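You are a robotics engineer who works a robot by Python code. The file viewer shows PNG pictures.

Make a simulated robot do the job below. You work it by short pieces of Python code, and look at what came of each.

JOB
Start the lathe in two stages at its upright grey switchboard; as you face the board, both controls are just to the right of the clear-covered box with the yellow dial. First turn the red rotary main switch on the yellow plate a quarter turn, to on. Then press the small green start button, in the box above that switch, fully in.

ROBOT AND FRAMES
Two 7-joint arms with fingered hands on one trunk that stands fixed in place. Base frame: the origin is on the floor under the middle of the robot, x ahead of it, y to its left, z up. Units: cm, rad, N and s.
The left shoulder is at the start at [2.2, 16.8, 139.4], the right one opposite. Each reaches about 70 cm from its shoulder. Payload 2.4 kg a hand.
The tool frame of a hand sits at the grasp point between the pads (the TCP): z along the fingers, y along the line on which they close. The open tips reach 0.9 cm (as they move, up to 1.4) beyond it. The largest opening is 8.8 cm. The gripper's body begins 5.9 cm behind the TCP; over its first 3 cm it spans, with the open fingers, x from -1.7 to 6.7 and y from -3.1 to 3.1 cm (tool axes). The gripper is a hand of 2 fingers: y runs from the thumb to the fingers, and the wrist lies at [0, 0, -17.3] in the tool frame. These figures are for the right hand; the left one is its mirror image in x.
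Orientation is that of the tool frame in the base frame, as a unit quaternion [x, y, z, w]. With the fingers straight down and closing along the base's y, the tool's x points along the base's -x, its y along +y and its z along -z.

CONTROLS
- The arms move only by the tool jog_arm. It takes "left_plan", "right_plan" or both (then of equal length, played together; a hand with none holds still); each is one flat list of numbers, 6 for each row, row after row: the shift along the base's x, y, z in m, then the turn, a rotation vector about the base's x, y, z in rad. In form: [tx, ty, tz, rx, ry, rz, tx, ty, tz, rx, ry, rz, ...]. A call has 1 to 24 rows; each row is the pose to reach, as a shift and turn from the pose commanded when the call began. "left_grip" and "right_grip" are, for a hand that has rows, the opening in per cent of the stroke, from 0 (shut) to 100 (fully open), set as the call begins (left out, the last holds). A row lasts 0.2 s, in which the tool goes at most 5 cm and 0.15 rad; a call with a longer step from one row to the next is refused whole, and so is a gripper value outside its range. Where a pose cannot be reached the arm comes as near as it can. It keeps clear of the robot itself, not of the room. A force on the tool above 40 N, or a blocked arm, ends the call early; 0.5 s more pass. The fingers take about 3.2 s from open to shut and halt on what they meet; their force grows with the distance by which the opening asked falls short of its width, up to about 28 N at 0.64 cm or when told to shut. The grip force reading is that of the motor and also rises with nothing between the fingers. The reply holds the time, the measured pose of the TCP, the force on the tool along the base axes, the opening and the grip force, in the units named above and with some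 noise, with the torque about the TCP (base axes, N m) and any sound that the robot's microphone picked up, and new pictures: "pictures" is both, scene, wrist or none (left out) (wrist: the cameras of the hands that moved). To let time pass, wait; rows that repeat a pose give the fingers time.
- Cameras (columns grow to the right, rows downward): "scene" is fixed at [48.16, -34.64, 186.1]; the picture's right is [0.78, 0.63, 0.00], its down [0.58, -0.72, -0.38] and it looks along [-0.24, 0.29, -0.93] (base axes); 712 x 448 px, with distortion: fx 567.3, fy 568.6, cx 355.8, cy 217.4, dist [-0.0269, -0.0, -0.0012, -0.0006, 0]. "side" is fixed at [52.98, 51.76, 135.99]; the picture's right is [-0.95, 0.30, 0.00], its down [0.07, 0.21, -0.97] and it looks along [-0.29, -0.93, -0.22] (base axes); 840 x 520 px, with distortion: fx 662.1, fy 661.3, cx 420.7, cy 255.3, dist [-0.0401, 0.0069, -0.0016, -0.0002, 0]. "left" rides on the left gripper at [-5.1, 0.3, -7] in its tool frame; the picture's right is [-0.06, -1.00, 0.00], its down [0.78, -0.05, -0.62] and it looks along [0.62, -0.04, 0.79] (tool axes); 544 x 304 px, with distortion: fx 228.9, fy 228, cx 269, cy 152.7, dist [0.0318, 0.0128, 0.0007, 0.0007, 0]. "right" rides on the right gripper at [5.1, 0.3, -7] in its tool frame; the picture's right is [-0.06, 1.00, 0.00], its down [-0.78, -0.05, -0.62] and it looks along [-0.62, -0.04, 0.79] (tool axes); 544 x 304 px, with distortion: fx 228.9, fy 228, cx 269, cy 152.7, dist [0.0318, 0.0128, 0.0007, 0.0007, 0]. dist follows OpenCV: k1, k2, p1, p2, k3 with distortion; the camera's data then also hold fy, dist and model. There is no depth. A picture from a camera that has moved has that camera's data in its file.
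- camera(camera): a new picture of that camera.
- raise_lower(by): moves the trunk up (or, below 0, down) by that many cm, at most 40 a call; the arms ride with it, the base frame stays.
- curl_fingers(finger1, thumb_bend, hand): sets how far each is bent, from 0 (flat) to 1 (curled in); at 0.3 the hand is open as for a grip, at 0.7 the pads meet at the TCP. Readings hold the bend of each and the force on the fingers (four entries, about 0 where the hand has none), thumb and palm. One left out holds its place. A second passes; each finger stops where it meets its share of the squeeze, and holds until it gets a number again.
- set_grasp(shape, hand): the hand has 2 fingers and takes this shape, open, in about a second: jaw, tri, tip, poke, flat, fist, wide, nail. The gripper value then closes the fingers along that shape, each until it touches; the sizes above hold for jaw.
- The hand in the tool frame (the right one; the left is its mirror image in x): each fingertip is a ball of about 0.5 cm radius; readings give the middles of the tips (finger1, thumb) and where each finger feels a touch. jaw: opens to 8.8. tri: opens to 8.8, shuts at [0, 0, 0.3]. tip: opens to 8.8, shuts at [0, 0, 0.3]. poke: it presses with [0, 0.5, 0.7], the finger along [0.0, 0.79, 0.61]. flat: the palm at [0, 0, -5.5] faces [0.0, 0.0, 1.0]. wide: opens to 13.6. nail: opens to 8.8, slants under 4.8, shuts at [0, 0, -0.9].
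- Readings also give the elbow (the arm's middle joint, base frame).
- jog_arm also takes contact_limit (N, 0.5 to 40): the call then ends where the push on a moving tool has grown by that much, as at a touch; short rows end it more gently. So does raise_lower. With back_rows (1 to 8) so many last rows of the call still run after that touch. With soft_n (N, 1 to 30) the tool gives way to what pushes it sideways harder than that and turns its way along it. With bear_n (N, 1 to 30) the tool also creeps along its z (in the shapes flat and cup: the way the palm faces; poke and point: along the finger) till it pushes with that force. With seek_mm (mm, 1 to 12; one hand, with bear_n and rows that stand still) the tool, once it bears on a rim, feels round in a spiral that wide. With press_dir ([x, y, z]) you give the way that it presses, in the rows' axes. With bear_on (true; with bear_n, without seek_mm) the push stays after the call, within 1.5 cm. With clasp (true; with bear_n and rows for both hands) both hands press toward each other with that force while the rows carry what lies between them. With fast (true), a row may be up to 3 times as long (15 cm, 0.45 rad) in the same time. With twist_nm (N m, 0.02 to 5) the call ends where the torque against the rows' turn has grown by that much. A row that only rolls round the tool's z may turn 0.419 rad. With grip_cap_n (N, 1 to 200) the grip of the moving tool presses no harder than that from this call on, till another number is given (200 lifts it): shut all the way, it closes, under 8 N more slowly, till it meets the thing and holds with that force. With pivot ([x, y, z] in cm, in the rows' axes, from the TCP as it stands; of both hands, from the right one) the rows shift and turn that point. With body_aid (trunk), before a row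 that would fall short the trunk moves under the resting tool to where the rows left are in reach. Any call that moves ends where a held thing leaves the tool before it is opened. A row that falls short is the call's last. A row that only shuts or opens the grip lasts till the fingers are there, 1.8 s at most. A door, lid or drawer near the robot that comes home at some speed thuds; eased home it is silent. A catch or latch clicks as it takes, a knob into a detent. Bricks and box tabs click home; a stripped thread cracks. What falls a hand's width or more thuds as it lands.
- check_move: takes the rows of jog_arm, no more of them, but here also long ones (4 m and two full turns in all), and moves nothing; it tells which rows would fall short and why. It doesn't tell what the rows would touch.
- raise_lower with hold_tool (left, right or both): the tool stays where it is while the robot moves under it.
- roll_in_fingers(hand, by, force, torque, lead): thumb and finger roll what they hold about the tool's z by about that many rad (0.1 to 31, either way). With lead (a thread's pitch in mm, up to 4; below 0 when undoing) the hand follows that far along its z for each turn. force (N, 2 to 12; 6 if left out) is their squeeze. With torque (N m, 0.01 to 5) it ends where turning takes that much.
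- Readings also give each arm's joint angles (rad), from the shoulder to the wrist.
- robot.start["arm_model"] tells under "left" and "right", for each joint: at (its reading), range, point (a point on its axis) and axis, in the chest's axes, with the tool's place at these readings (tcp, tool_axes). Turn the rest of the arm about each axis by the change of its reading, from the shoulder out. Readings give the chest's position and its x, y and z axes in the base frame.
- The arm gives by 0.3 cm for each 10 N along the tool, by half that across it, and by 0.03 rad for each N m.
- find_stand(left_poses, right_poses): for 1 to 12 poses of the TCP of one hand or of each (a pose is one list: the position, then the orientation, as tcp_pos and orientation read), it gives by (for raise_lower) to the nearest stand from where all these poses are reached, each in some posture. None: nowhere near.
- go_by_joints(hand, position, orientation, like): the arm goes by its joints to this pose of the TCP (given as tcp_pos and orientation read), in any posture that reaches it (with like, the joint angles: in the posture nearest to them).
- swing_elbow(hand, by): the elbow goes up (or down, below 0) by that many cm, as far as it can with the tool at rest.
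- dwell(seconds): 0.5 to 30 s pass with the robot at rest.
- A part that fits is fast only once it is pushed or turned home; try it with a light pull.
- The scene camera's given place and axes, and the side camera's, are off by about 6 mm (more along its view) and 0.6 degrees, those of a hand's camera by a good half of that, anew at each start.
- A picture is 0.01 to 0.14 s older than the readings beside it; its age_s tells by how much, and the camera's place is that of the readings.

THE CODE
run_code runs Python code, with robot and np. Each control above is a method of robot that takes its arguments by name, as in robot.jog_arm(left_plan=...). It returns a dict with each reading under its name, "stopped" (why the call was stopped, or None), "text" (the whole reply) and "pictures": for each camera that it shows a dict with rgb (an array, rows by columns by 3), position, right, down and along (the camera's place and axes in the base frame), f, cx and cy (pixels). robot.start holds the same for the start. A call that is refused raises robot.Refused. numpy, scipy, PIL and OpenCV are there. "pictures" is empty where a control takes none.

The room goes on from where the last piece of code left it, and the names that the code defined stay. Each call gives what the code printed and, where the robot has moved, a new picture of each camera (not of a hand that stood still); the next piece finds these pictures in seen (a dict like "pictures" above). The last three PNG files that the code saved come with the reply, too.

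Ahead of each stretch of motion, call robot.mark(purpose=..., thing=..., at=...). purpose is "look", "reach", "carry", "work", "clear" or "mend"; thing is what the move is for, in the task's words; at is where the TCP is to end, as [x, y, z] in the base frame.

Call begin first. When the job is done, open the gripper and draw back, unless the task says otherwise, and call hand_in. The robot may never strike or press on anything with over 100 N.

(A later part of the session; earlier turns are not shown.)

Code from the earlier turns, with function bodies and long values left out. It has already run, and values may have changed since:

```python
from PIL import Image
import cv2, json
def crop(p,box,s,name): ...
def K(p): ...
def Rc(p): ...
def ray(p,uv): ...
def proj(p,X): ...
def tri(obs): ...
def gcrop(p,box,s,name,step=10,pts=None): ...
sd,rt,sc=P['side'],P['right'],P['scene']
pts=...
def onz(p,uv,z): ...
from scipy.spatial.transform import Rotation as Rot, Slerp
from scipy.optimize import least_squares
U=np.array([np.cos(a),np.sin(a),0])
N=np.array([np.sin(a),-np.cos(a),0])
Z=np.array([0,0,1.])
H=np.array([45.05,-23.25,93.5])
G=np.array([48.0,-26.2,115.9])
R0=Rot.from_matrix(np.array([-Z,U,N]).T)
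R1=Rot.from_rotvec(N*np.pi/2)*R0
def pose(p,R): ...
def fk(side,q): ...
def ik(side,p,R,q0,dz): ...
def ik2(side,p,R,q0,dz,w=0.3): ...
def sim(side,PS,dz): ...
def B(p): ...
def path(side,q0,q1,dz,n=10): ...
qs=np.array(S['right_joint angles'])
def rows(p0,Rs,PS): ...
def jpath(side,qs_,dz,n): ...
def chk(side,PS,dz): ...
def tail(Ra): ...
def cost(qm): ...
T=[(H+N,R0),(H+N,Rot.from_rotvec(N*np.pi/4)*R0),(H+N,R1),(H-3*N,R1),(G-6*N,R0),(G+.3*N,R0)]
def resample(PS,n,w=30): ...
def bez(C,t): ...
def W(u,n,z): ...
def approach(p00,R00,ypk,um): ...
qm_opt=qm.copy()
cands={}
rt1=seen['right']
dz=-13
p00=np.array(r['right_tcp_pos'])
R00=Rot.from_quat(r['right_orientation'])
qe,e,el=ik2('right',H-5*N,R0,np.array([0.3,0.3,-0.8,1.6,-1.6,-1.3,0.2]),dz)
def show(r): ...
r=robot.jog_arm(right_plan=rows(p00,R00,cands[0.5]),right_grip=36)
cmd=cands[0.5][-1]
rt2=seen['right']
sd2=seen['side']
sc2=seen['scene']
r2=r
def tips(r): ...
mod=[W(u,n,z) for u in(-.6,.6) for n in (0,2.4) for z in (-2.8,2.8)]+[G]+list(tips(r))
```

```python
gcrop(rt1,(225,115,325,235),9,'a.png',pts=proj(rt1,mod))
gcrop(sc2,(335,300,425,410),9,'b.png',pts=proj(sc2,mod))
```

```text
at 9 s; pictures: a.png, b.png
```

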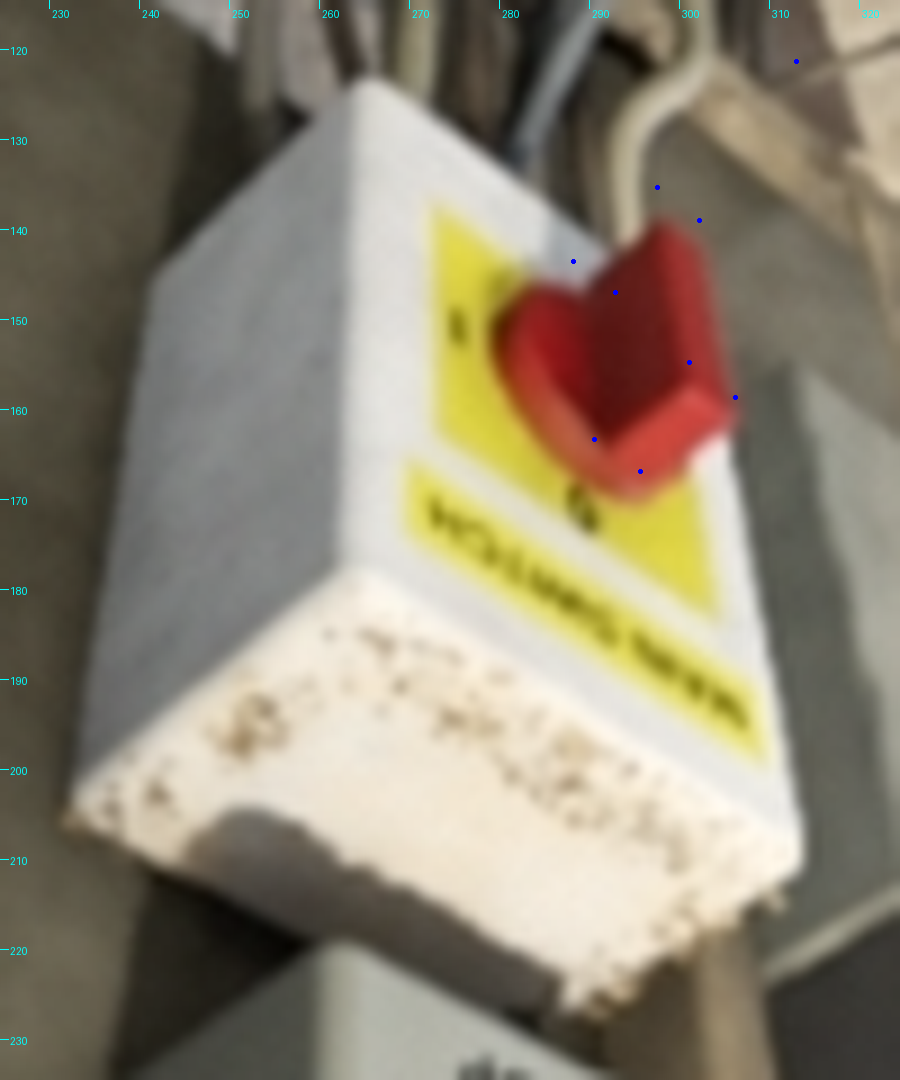

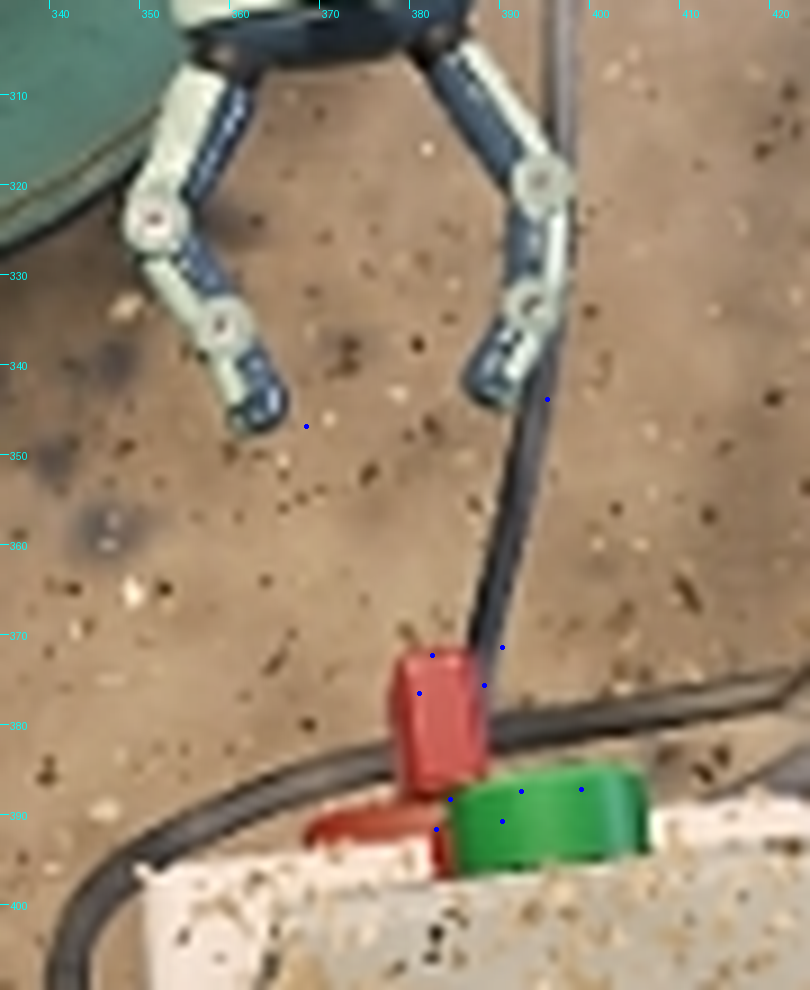

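```python
def adj(p,x):
    R=Rc(p); q=dict(p); q['position']=np.array(p['position'])+R.T@x[:3]; R2=Rot.from_rotvec(x[3:]).as_matrix()@R
    q['right'],q['down'],q['along']=R2; return q
cam={'sd':(sd,0),'sc':(sc,1),'r0':(rt,2),'r1':(rt1,2),'r2':(rt2,2)}
obs={
'htf':{'sd':(297.5,437),'r0':(297,118.7),'sc':(382.9,371.7),'r1':(304,159.3),'r2':(276,131.3)},
'hbf':{'sd':(299.2,476.5),'r0':(294,106.5),'r1':(300,139.8),'r2':(272.3,37.5)},
'htb':{'sd':(283.5,433.5),'r0':(289,126),'sc':(384.3,387.5),'r1':(293.7,166)},
'yTR':{'sd':(293.7,414),'r0':(273,121),'r1':(273.3,163),'r2':(227.7,118.2)},
'yTL':{'sd':(254.5,438.5),'r0':(297.5,140.5),'r1':(304.5,184),'r2':(324,113.2)},
'yBR':{'r0':(272,105),'r1':(272.3,136.5),'r2':(205.7,5.3)},
'I':{'r0':(274.5,114.3),'r1':(275.3,151),'r2':(228.2,70.2)},
'green':{'sd':(262,279.8),'r0':(288.5,204.3),'r2':(281,239),'sc':(394.7,386.3)},
'red':{'sd':(264,319.7),'r0':(286.3,180.3),'r2':(280,215.5)},
'tip0':{'sd':(321.7,474.8),'sc':(389.5,341.5),'r2':(322,137.5)},
'tip1':{'sd':(342.5,458.7),'sc':(363.2,344.3),'r2':(215.5,142.5)},
}
names=list(obs); X0=np.array([tri([(cam[c][0],uv) for c,uv in obs[n].items()])[0] for n in names]); tp=tips(r2)
def f(x):
    C=x[:18].reshape(3,6); X=x[18:].reshape(-1,3); e=[]
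    for i,n in enumerate(names):
        for c,uv in obs[n].items():
            s=(3 if n.startswith('tip') else 1.5) if c=='r2' else 0.7
            e+=list((proj(adj(cam[c][0],C[cam[c][1]]),X[i])[0]-uv)/s)
    e+=list(((X[-2:]-tp)/0.1).ravel())
    for k,s in enumerate((1,1,.55)): e+=list(C[k,:3]/(np.array([.4,.4,.7])*s))+list(C[k,3:]/(0.007*s))
    return np.array(e)
res=least_squares(f,np.r_[np.zeros(18),X0.ravel()]); Cfit=res.x[:18].reshape(3,6); X=dict(zip(names,res.x[18:].reshape(-1,3)))
print(res.cost,np.abs(res.fun).max()); print(Cfit[:,:3],np.degrees(Cfit[:,3:]))
for n in names: print(n,X[n],B(X[n]))
print([B(t) for t in tp])
```

```text
7.022305464784215 0.9574244119553198
[[-0.05 -0.08 -0.27]
 [ 0.27  0.23 -0.07]
 [-0.04 -0.11  0.07]] [[-0.06  0.17 -0.21]
 [ 0.06 -0.37  0.08]
 [ 0.19  0.04  0.05]]
htf [ 45.48 -23.29  96.32] [0.27 0.33 2.82]
hbf [ 45.52 -23.31  90.86] [ 0.28  0.38 -2.64]
htb [ 47.04 -24.95  96.21] [0.2  2.61 2.71]
yTR [ 45.28 -28.24  97.07] [-3.38  3.67  3.57]
yTL [ 50.56 -23.1   97.06] [3.98 3.81 3.56]
yBR [ 45.31 -28.3   89.73] [-3.41  3.74 -3.77]
I [ 45.77 -27.85  93.42] [-2.77  3.75 -0.08]
green [ 48.33 -26.27 115.88] [ 0.16  4.46 22.38]
red [ 48.41 -26.32 110.88] [ 0.18  4.55 17.38]
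tip0 [ 43.33 -18.53  93.45] [ 2.15 -4.54 -0.05]
tip1 [ 40.28 -21.55  93.41] [-2.14 -4.59 -0.09]
[array([ 2.2 , -4.55, -0.1 ]), array([-2.18, -4.56, -0.11])]
at 9 s; pictures: none, as the robot has not moved
```

```python
Hg=W(0.28,1.33,-0.05); G=X['green'].copy()
print(robot.check_move(right_plan=rows(*cmd,[(Hg,R0),(Hg,Rot.from_rotvec(N*.8)*R0),(Hg,R1),(Hg-4*N,R1),(G-5*N,R0),(G+.3*N,R0)]))['text'])
def go(PS,**k):
    global cmd,r
    r=robot.jog_arm(right_plan=rows(*cmd,PS),**k); show(r)
    cmd=PS[-1] if r['stopped'] is None else (np.array(r['right_tcp_pos']),Rot.from_quat(r['right_orientation']))
    return r
robot.mark(purpose="reach",thing="red rotary main switch",at=[float(x) for x in Hg])
go([(W(.14,-3.6,0),R0),(W(.22,-2,0),R0),(W(.22,-.6,0),R0),(W(.22,.5,0),R0),(W(.22,1.3,0),R0)],contact_limit=6)
if r['stopped'] is None:
    go([cmd],right_grip=0)
```

```text
every row is in reach
right fingertips at the last pose, as now bent (base frame): [[50.3, -25.2, 115.8], [47.2, -28.1, 115.8]]
clock: 13.1
right_tcp_pos: [46.09, -23.8, 93.51]
right_orientation: [0.27, 0.652, -0.27, 0.655]
right_wrist_force: [0.3, -0.1, 0.0]
right_moment: [-0.04, 0.0, 0.0]
right_finger_gap: 3.12
right_finger_force: 0.2
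right_shape: jaw
right_bend: [0.56, 0.56]
right_finger forces: [0.0, 0.1, 0.1, 0.0, 0.1, 0.0]
right_fingertips: [[0.02, 2.1, 0.37], [0.03, -2.28, 0.37]]
right_joint angles: [0.81, 0.487, -1.618, 1.258, -0.52, -1.733, 0.585]
right_elbow: [20.16, -26.84, 108.48]
right joints allow a turn about the tool's z of: [2.618, -4.014]
trunk travel left (down, up): [-49.3, 35.7]
chest position: [1.27, -0.09, 126.37]
chest axes: [[0.9994, 0.0, -0.0351], [0.0, 1.0, 0.0004], [0.0351, -0.0004, 0.9994]]
B [0.34 1.13 0.01] rot vs R0 (U,N,Z deg) [-0.22  0.09 -0.2 ] F(U,N,Z) [0.14 0.28 0.  ] M [-0.03 -0.03  0.  ] stopped None
clock: 14.7
right_tcp_pos: [46.06, -23.83, 93.4]
right_orientation: [0.269, 0.652, -0.27, 0.655]
right_wrist_force: [0.0, -2.1, 0.7]
right_mean force: [0.03, -0.38, -0.09]
right_moment: [0.0, 0.01, 0.02]
right_finger_gap: 0.96
right_finger_force: 28.0
right_shape: jaw
right_bend: [0.66, 0.66]
right_finger forces: [25.0, 0.0, 0.0, 0.0, 26.0, 0.1]
right_fingertips: [[-0.01, 1.04, 0.25], [-0.02, -0.78, 0.21]]
right_touch: [[-0.05, 0.77, 0.27], [-0.01, -0.6, 0.25]]
right_joint angles: [0.81, 0.489, -1.618, 1.258, -0.52, -1.733, 0.585]
right_elbow: [20.47, -26.94, 108.35]
right joints allow a turn about the tool's z of: [2.618, -4.014]
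trunk travel left (down, up): [-49.3, 35.7]
chest position: [1.29, -0.19, 126.44]
chest axes: [[0.9994, -0.0001, -0.0352], [0.0001, 1.0, 0.0008], [0.0352, -0.0008, 0.9994]]
B [ 0.3   1.13 -0.1 ] rot vs R0 (U,N,Z deg) [-0.26  0.02 -0.12] F(U,N,Z) [-1.49  1.48  0.7 ] M [ 0.01 -0.01  0.02] stopped None
at 15 s; pictures: scene, right, side
```

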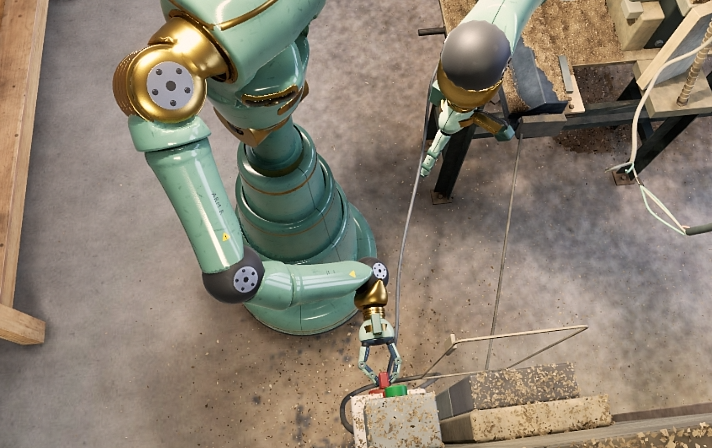

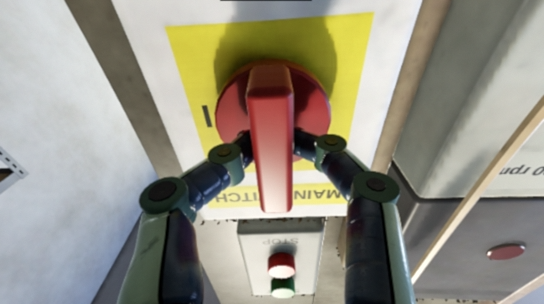

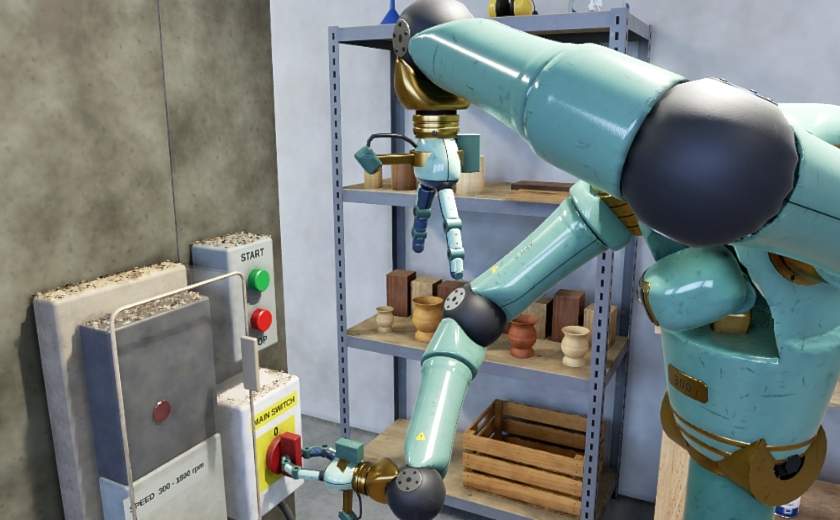

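```python
rt3=seen['right']
pc=cmd[0].copy()
robot.mark(purpose="work",thing="red rotary main switch",at=[float(x) for x in pc])
go([(pc+np.array([0,0,-.04])*t,Rot.from_rotvec(N*np.pi/2*t)*R0) for t in np.linspace(0,1,14)[1:]],twist_nm=1.0)
```

```text
clock: 17.7
right_tcp_pos: [46.04, -23.88, 93.31]
right_orientation: [0.655, 0.271, 0.27, 0.652]
right_wrist_force: [-0.3, -2.4, 0.5]
right_moment: [0.04, 0.03, 0.0]
right_finger_gap: 1.03
right_finger_force: 28.0
right_shape: jaw
right_bend: [0.67, 0.66]
right_finger forces: [23.9, 0.1, 0.0, 0.0, 27.9, 0.0]
right_fingertips: [[0.05, 0.87, 0.37], [-0.04, -0.87, 0.27]]
right_touch: [[0.01, 0.69, 0.29], [0.08, -0.74, 0.14]]
right_joint angles: [0.623, 0.468, -1.286, 1.258, -0.764, -1.623, 2.005]
right_elbow: [17.59, -26.6, 106.07]
right joints allow a turn about the tool's z of: [1.047, -5.585]
trunk travel left (down, up): [-49.3, 35.7]
chest position: [1.32, -0.23, 126.43]
chest axes: [[0.9994, 0.0, -0.0354], [0.0, 1.0, 0.001], [0.0354, -0.001, 0.9994]]
heard: click
B [ 0.25  1.15 -0.19] rot vs R0 (U,N,Z deg) [-0.06 90.02 -0.46] F(U,N,Z) [-1.92  1.47  0.5 ] M [0.05 0.01 0.  ] stopped None
at 18 s; pictures: scene, right, side
```

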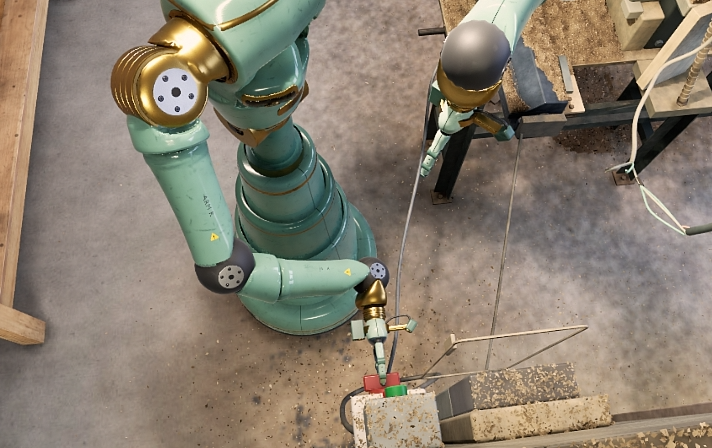

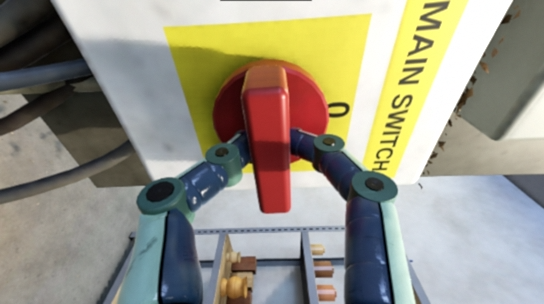

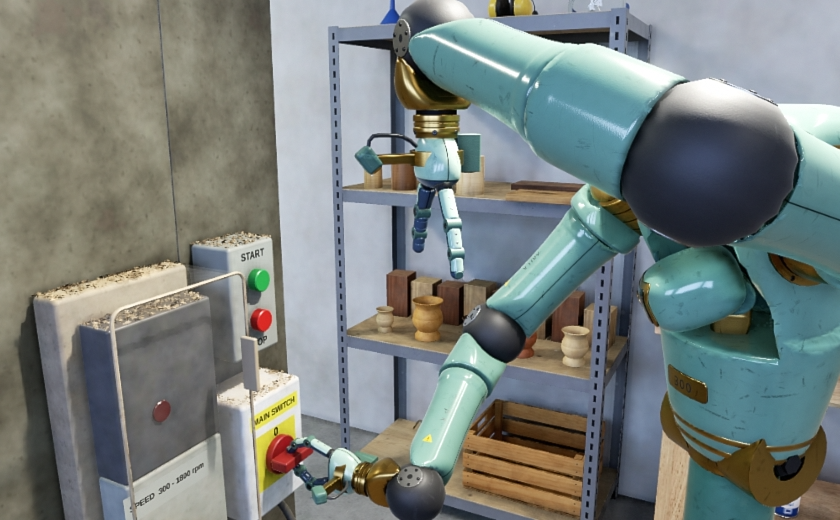

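```python
pc=cmd[0].copy()
robot.mark(purpose="clear",thing="red rotary main switch",at=[float(x) for x in pc-3.6*N])
go([(pc,R1)]*3+[(pc-d*N,R1) for d in (0.5,1.8,3.6)],right_grip=30)
```

```text
clock: 20.0
right_tcp_pos: [43.56, -21.47, 93.38]
right_orientation: [0.655, 0.272, 0.269, 0.652]
right_wrist_force: [-0.2, 0.5, -0.8]
right_moment: [-0.05, 0.02, -0.01]
right_finger_gap: 2.77
right_finger_force: 0.1
right_shape: jaw
right_bend: [0.58, 0.58]
right_finger forces: [0.0, 0.0, 0.0, 0.0, 0.1, 0.1]
right_fingertips: [[-0.08, 1.89, 0.3], [0.06, -1.86, 0.29]]
right_joint angles: [0.576, 0.454, -1.299, 1.361, -0.801, -1.728, 1.962]
right_elbow: [16.62, -26.36, 105.19]
right joints allow a turn about the tool's z of: [1.222, -5.76]
trunk travel left (down, up): [-49.3, 35.7]
chest position: [1.21, -0.14, 126.49]
chest axes: [[0.9994, 0.0, -0.0351], [0.0, 1.0, 0.0003], [0.0351, -0.0003, 0.9994]]
B [ 0.22 -2.31 -0.12] rot vs R0 (U,N,Z deg) [-0.01 89.87 -0.51] F(U,N,Z) [ 0.21 -0.49 -0.8 ] M [-0.02 -0.05 -0.01] stopped None
at 20 s; pictures: scene, right, side
```

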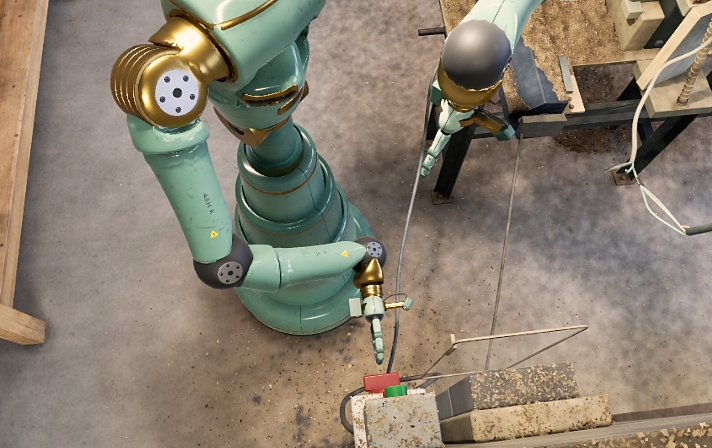

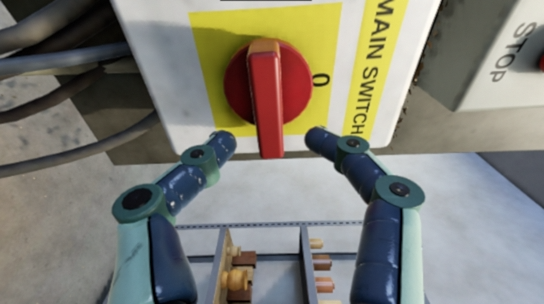

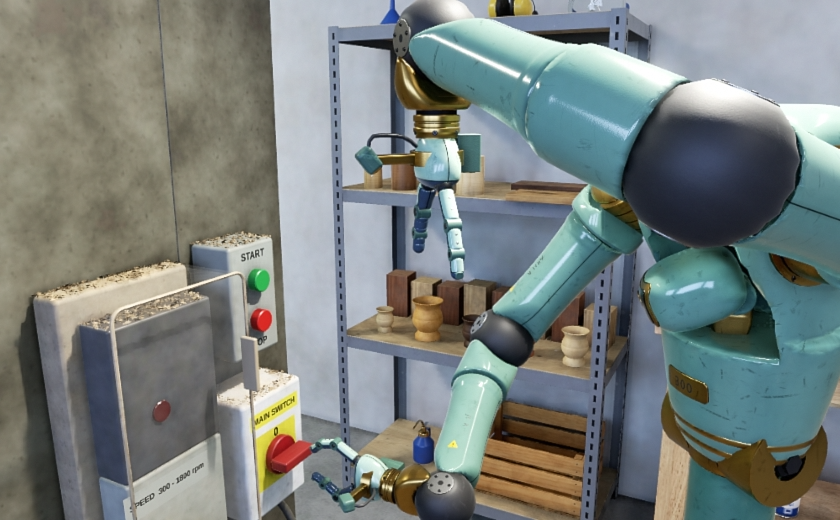

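```python
def rect(p,n,cu,cz,half,s=60):
    g=np.linspace(half,-half,int(2*half*s)); uu,zz=np.meshgrid(g+cu,g+cz)
    Xs=H+uu[...,None]*U+n*N+zz[...,None]*Z; m=proj(p,Xs.reshape(-1,3)).reshape(*uu.shape,2).astype(np.float32)
    im=cv2.remap(p['rgb'],m[...,0],m[...,1],cv2.INTER_CUBIC); c=im.shape[0]//2; im[c,::4]=(0,255,255); im[::4,c]=(0,255,255); return im
rt4=seen['right']
Image.fromarray(np.hstack([rect(adj(p,Cfit[2]),0.4,0.28,-.08,4) for p in (rt2,rt4)])).save('a.png')
Gb=B(G); print(Gb)
ts=np.linspace(0,1,13)[1:]
UP=[(bez([cmd[0],W(.2,-2.6,8),W(Gb[0],-2,Gb[2]),W(Gb[0],1.4,Gb[2])],t),Rot.from_rotvec(N*np.pi/2*(1-t))*R0) for t in ts]
for p,R in UP: print(B(p),p-17.3*N)
print(robot.check_move(right_plan=rows(*cmd,UP+[(G+N,R0)]))['text'])
```

```text
[ 0.16  4.46 22.38]
[ 0.21 -2.36  2.09] [31.23 -9.27 95.59]
[ 0.21 -2.37  4.41] [31.22 -9.27 97.91]
[ 0.2  -2.33  6.86] [ 31.24  -9.3  100.36]
[ 0.2  -2.23  9.35] [ 31.31  -9.37 102.85]
[ 0.19 -2.07 11.81] [ 31.42  -9.49 105.31]
[ 0.18 -1.84 14.19] [ 31.58  -9.66 107.69]
[ 0.18 -1.53 16.39] [ 31.79  -9.88 109.89]
[ 0.17 -1.14 18.36] [ 32.07 -10.16 111.86]
[ 0.17 -0.65 20.01] [ 32.41 -10.5  113.51]
[ 0.16 -0.08 21.28] [ 32.81 -10.91 114.78]
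[ 0.16  0.61 22.1 ] [ 33.3  -11.39 115.6 ]
[ 0.16  1.4  22.38] [ 33.86 -11.95 115.88]
every row is in reach
right fingertips at the last pose, as now bent (base frame): [[50.6, -25.7, 115.8], [47.9, -28.4, 115.8]]
at 20 s; pictures: scene, side, a.png
```

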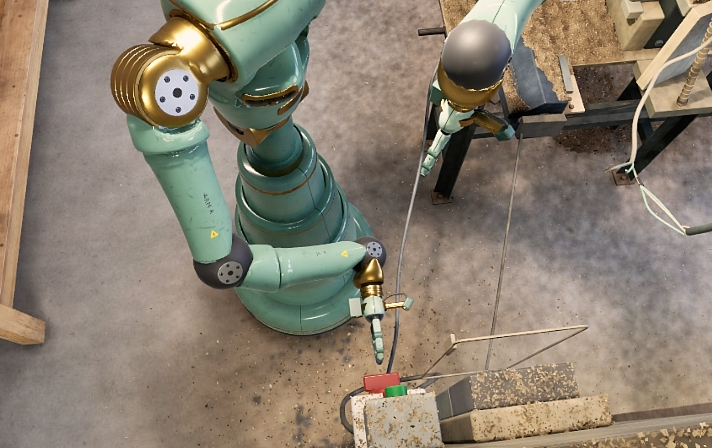

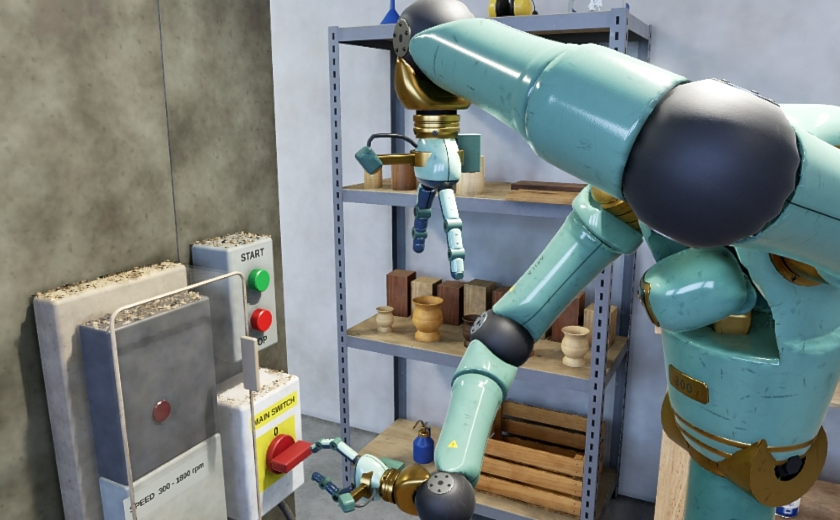

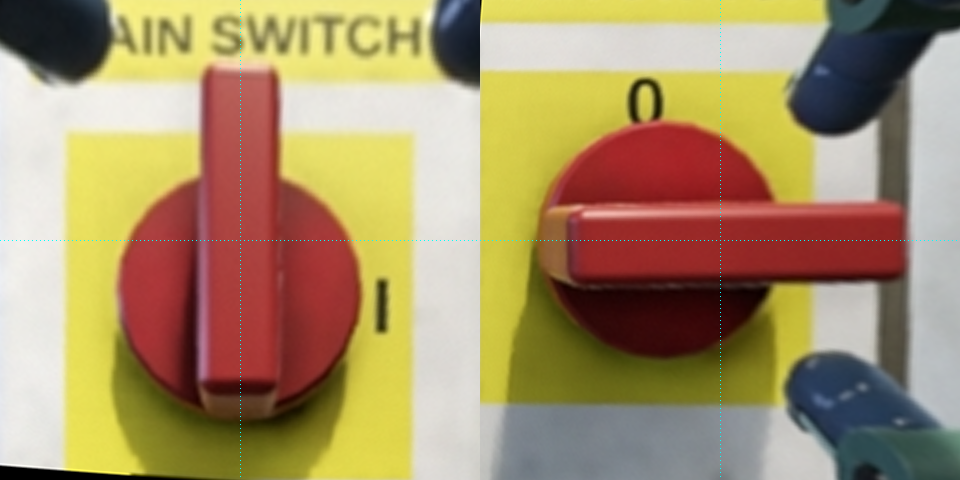

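```python
robot.mark(purpose="reach",thing="small green start button",at=[float(x) for x in UP[-1][0]])
go(UP,right_grip=0)
```

```text
clock: 22.9
right_tcp_pos: [46.15, -23.96, 115.82]
right_orientation: [0.27, 0.653, -0.27, 0.654]
right_wrist_force: [-0.7, -0.8, 0.0]
right_moment: [-0.01, 0.02, 0.0]
right_finger_gap: 0.0
right_finger_force: 3.4
right_shape: jaw
right_bend: [0.71, 0.72]
right_finger forces: [0.0, 0.0, 0.0, 0.0, 0.0, 0.1]
right_fingertips: [[0.04, 0.46, 0.33], [0.01, -0.26, 0.12]]
right_joint angles: [0.778, 0.67, -0.951, 2.0, -0.635, -1.822, -0.271]
right_elbow: [19.08, -32.0, 110.85]
right joints allow a turn about the tool's z of: [3.84, -3.142]
trunk travel left (down, up): [-49.3, 35.7]
chest position: [1.24, -0.18, 126.47]
chest axes: [[0.9994, 0.0, -0.0353], [0.0, 1.0, 0.0006], [0.0353, -0.0006, 0.9994]]
B [ 0.27  1.28 22.32] rot vs R0 (U,N,Z deg) [-0.07  0.03 -0.2 ] F(U,N,Z) [-1.06  0.07  0.  ] M [ 0.01 -0.02  0.  ] stopped None
at 23 s; pictures: scene, right, side
```

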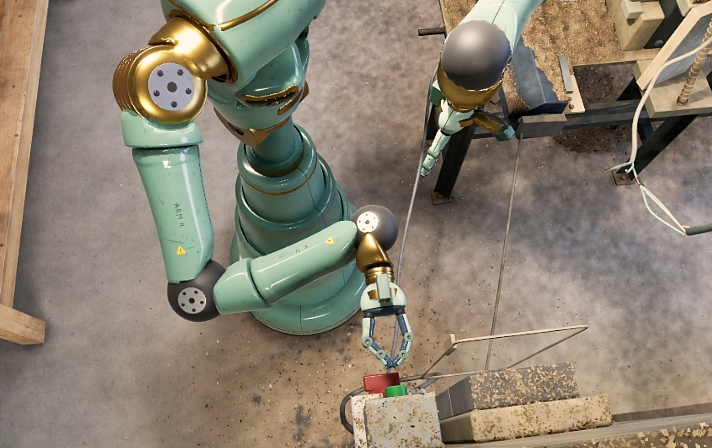

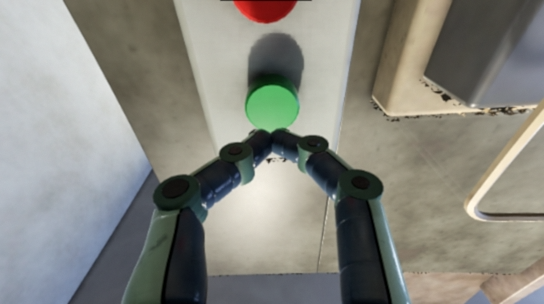

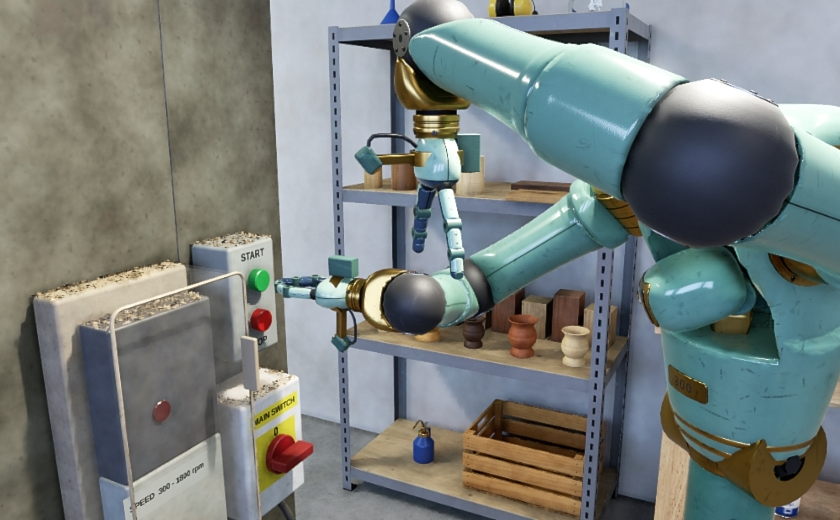

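```python
rt5=seen['right']; sd5=seen['side']; sc5=seen['scene']
Image.fromarray(rect(adj(rt5,Cfit[2]),Gb[1],Gb[0],Gb[2],3,s=100)).save('a.png')
gcrop(sd5,(235,255,325,310),11,'b.png',pts=proj(adj(sd5,Cfit[0]),[G]+list(tips(r))))
print([B(t) for t in tips(r)])
for k in ('gbox TR','gbox TL'):
    print(B(tri([(adj(p,Cfit[c]),uv) for (p,uv),c in zip(pts[k],(0,2,1))])[0]))
```

```text
[array([ 0.73,  1.61, 22.28]), array([ 0.01,  1.4 , 22.31])]
[-3.71  5.86 26.62]
[ 4.01  5.95 26.84]
at 23 s; pictures: a.png, b.png
```

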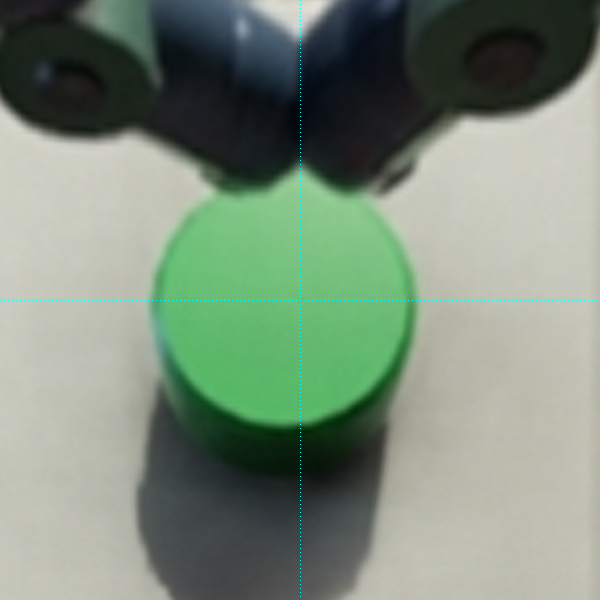

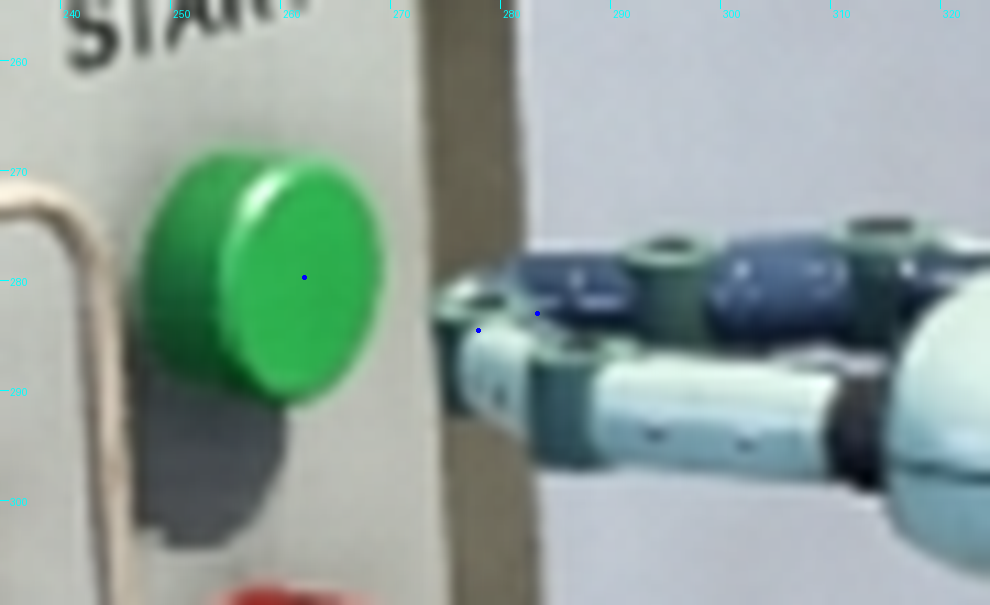

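```python
robot.mark(purpose="work",thing="small green start button",at=[float(x) for x in W(.16,4.5,22.43)])
go([(W(.15,n,22.43),R0) for n in (2.3,3.0,3.4)],contact_limit=8)
if r['stopped'] is None:
    go([cmd]*4,bear_n=15,bear_on=True)
```

```text
clock: 24.2
right_tcp_pos: [47.54, -25.52, 115.83]
right_orientation: [0.27, 0.653, -0.269, 0.655]
right_wrist_force: [0.1, -1.0, 0.4]
right_moment: [-0.03, 0.0, -0.01]
right_finger_gap: 0.11
right_finger_force: 2.5
right_shape: jaw
right_bend: [0.71, 0.7]
right_finger forces: [0.0, 0.0, 0.0, 0.0, 0.0, 0.0]
right_fingertips: [[0.04, 0.46, 0.33], [0.03, -0.36, 0.13]]
right_joint angles: [0.787, 0.691, -0.925, 1.944, -0.604, -1.754, -0.246]
right_elbow: [19.18, -32.26, 111.59]
right joints allow a turn about the tool's z of: [3.84, -3.84]
trunk travel left (down, up): [-49.3, 35.7]
chest position: [1.24, -0.18, 126.47]
chest axes: [[0.9994, 0.0, -0.0353], [0.0, 1.0, 0.0006], [0.0353, -0.0006, 0.9994]]
B [ 0.14  3.37 22.33] rot vs R0 (U,N,Z deg) [-0.12  0.14 -0.09] F(U,N,Z) [-0.64  0.77  0.4 ] M [-0.02 -0.02 -0.01] stopped None
clock: 25.5
right_tcp_pos: [48.01, -25.88, 115.82]
right_orientation: [0.269, 0.653, -0.268, 0.655]
right_wrist_force: [-9.5, 7.8, 1.0]
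right_mean force: [-3.86, 3.43, -0.79]
right_still pressing with: 15
right_moment: [-0.01, -0.01, 0.01]
right_finger_gap: 0.0
right_finger_force: 3.3
right_shape: jaw
right_bend: [0.72, 0.72]
right_finger forces: [0.0, 0.1, 0.1, 0.0, 0.0, 0.1]
right_fingertips: [[0.01, 0.25, 0.29], [0.03, -0.36, 0.13]]
right_joint angles: [0.792, 0.693, -0.916, 1.911, -0.588, -1.721, -0.237]
right_elbow: [19.31, -32.38, 111.49]
right joints allow a turn about the tool's z of: [3.84, -3.84]
trunk travel left (down, up): [-49.3, 35.7]
chest position: [0.95, 0.12, 126.23]
chest axes: [[0.9995, 0.0, -0.0331], [0.0, 1.0, -0.0008], [0.0331, 0.0008, 0.9995]]
heard: click
B [ 0.21  3.95 22.32] rot vs R0 (U,N,Z deg) [-0.12  0.14  0.06] F(U,N,Z) [ -1.14 -12.24   1.  ] M [-0.01 -0.    0.01] stopped None
at 26 s; pictures: scene, right, side
```

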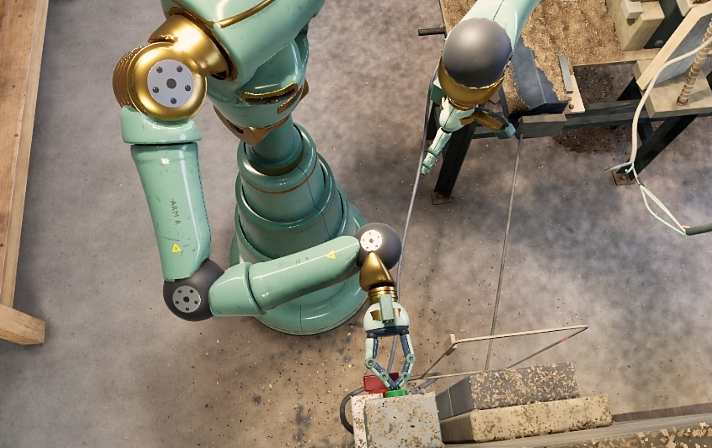

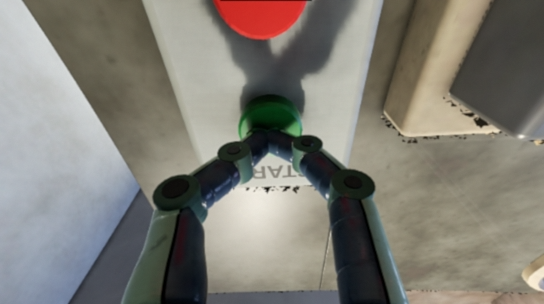

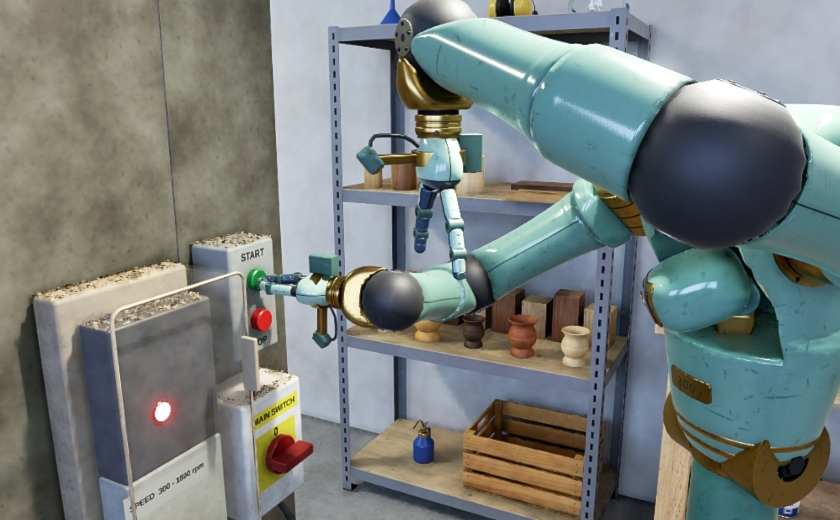

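```python
sd6=seen['side']; sc6=seen['scene']
c=robot.camera(camera='scene'); print(c['text'][:200])
if 'right_tcp_pos' in c: show(c)
sc7=c['pictures']['scene']
ims=[cv2.resize(p['rgb'][370:410,375:420],None,fx=9,fy=9,interpolation=cv2.INTER_CUBIC) for p in (sc5,sc6,sc7)]
Image.fromarray(np.hstack(ims)).save('a.png')
sd7=robot.camera(camera='side')['pictures']['side']
ims=[cv2.resize(p['rgb'][260:300,238:283],None,fx=9,fy=9,interpolation=cv2.INTER_CUBIC) for p in (sd5,sd6,sd7)]
Image.fromarray(np.hstack(ims)).save('b.png')
```

```text
taken
at 30 s; pictures: a.png, b.png
```

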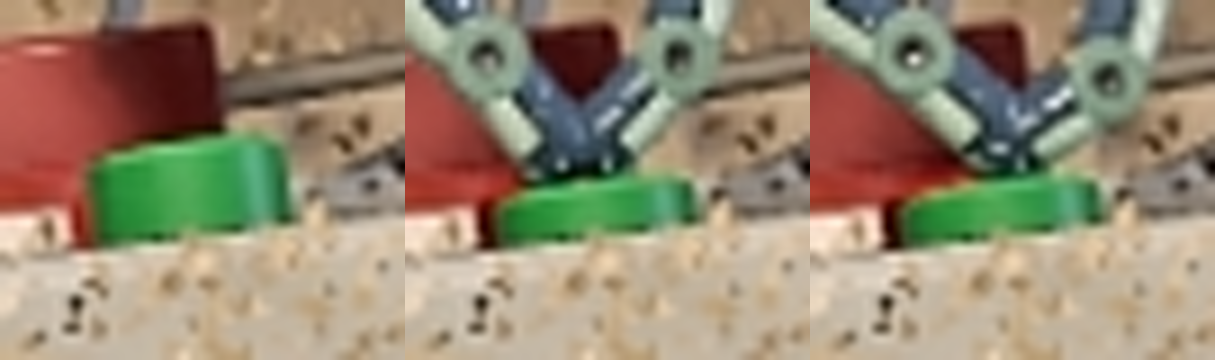

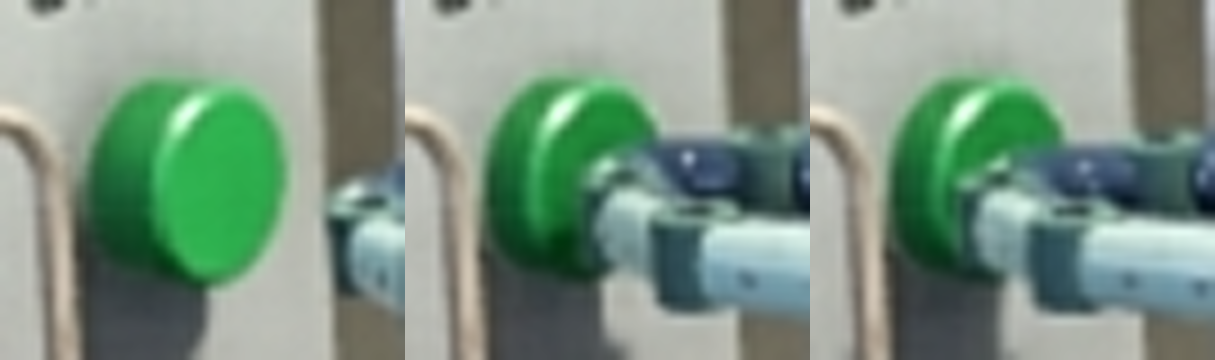

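```python
cmd=(W(.15,4.4,22.43),R0)
ts=np.linspace(0,1,11)[1:]
OUT=[(bez([cmd[0],W(.15,-3,22.43),W(-4,-8,22)],t),Rot.from_euler('z',20*t*t,degrees=True)*R0) for t in ts]
ck=robot.check_move(right_plan=rows(*cmd,OUT))['text']; print(ck)
if ck.startswith('every'):
    robot.mark(purpose="clear",thing="small green start button",at=[float(x) for x in OUT[-1][0]])
    go(OUT,right_grip=100)
```

```text
every row is in reach
right fingertips at the last pose, as now bent (base frame): [[37.0, -20.6, 115.4], [36.8, -20.9, 115.4]]
clock: 37.1
right_tcp_pos: [36.92, -20.94, 115.44]
right_orientation: [0.151, 0.69, -0.155, 0.691]
right_wrist_force: [-0.4, 0.4, 0.2]
right_moment: [0.02, 0.04, -0.03]
right_finger_gap: 8.7
right_finger_force: 0.0
right_shape: jaw
right_bend: [0.3, 0.31]
right_finger forces: [0.0, 0.0, 0.0, 0.0, 0.0, 0.0]
right_fingertips: [[-0.01, 4.96, 0.33], [0.02, -4.93, 0.34]]
right_joint angles: [0.496, 0.906, -0.96, 2.513, -0.7, -1.738, -0.271]
right_elbow: [12.59, -36.6, 110.61]
right joints allow a turn about the tool's z of: [4.189, -3.142]
trunk travel left (down, up): [-49.3, 35.7]
chest position: [1.17, -0.21, 126.47]
chest axes: [[0.9994, 0.0, -0.0346], [0.0, 1.0, 0.0008], [0.0346, -0.0008, 0.9994]]
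B [-4.08 -7.4  21.94] rot vs R0 (U,N,Z deg) [-0.2  -0.27 19.71] F(U,N,Z) [ 0.   -0.57  0.2 ] M [ 0.04 -0.01 -0.03] stopped None
at 37 s; pictures: scene, right, side
```

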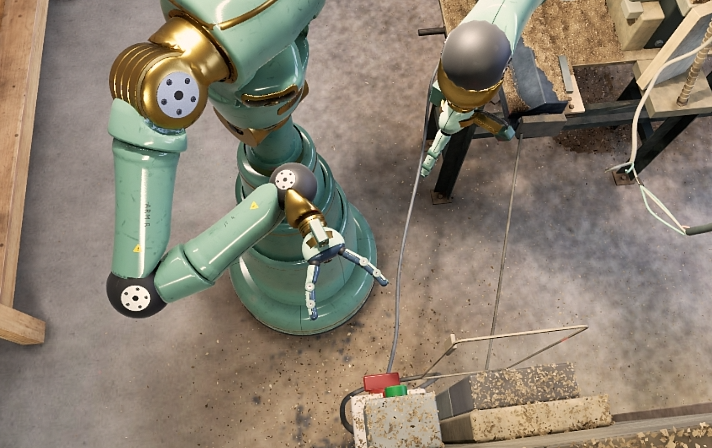

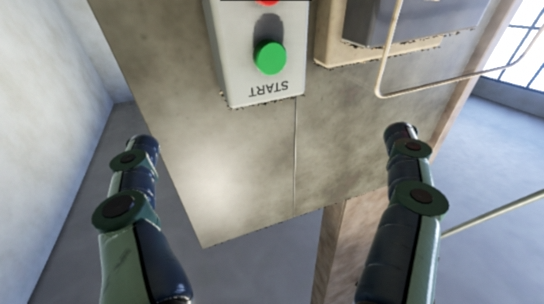

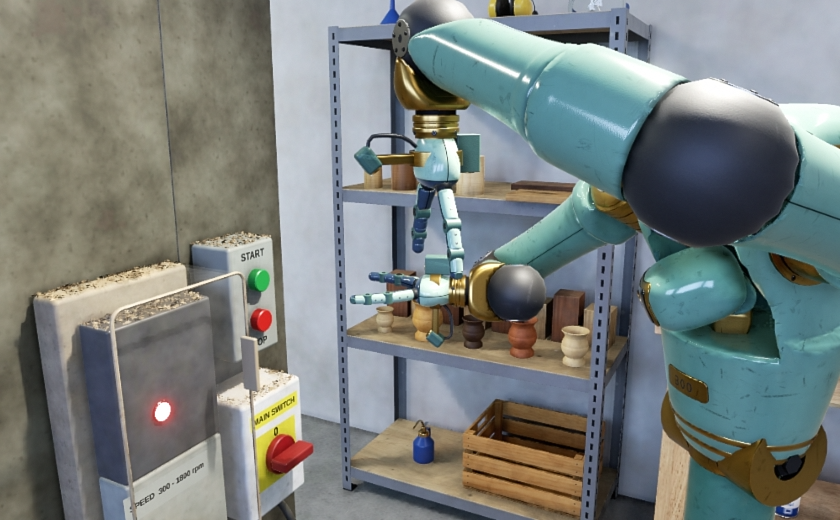

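Request:
hand_in()

```text
Handed in.
```

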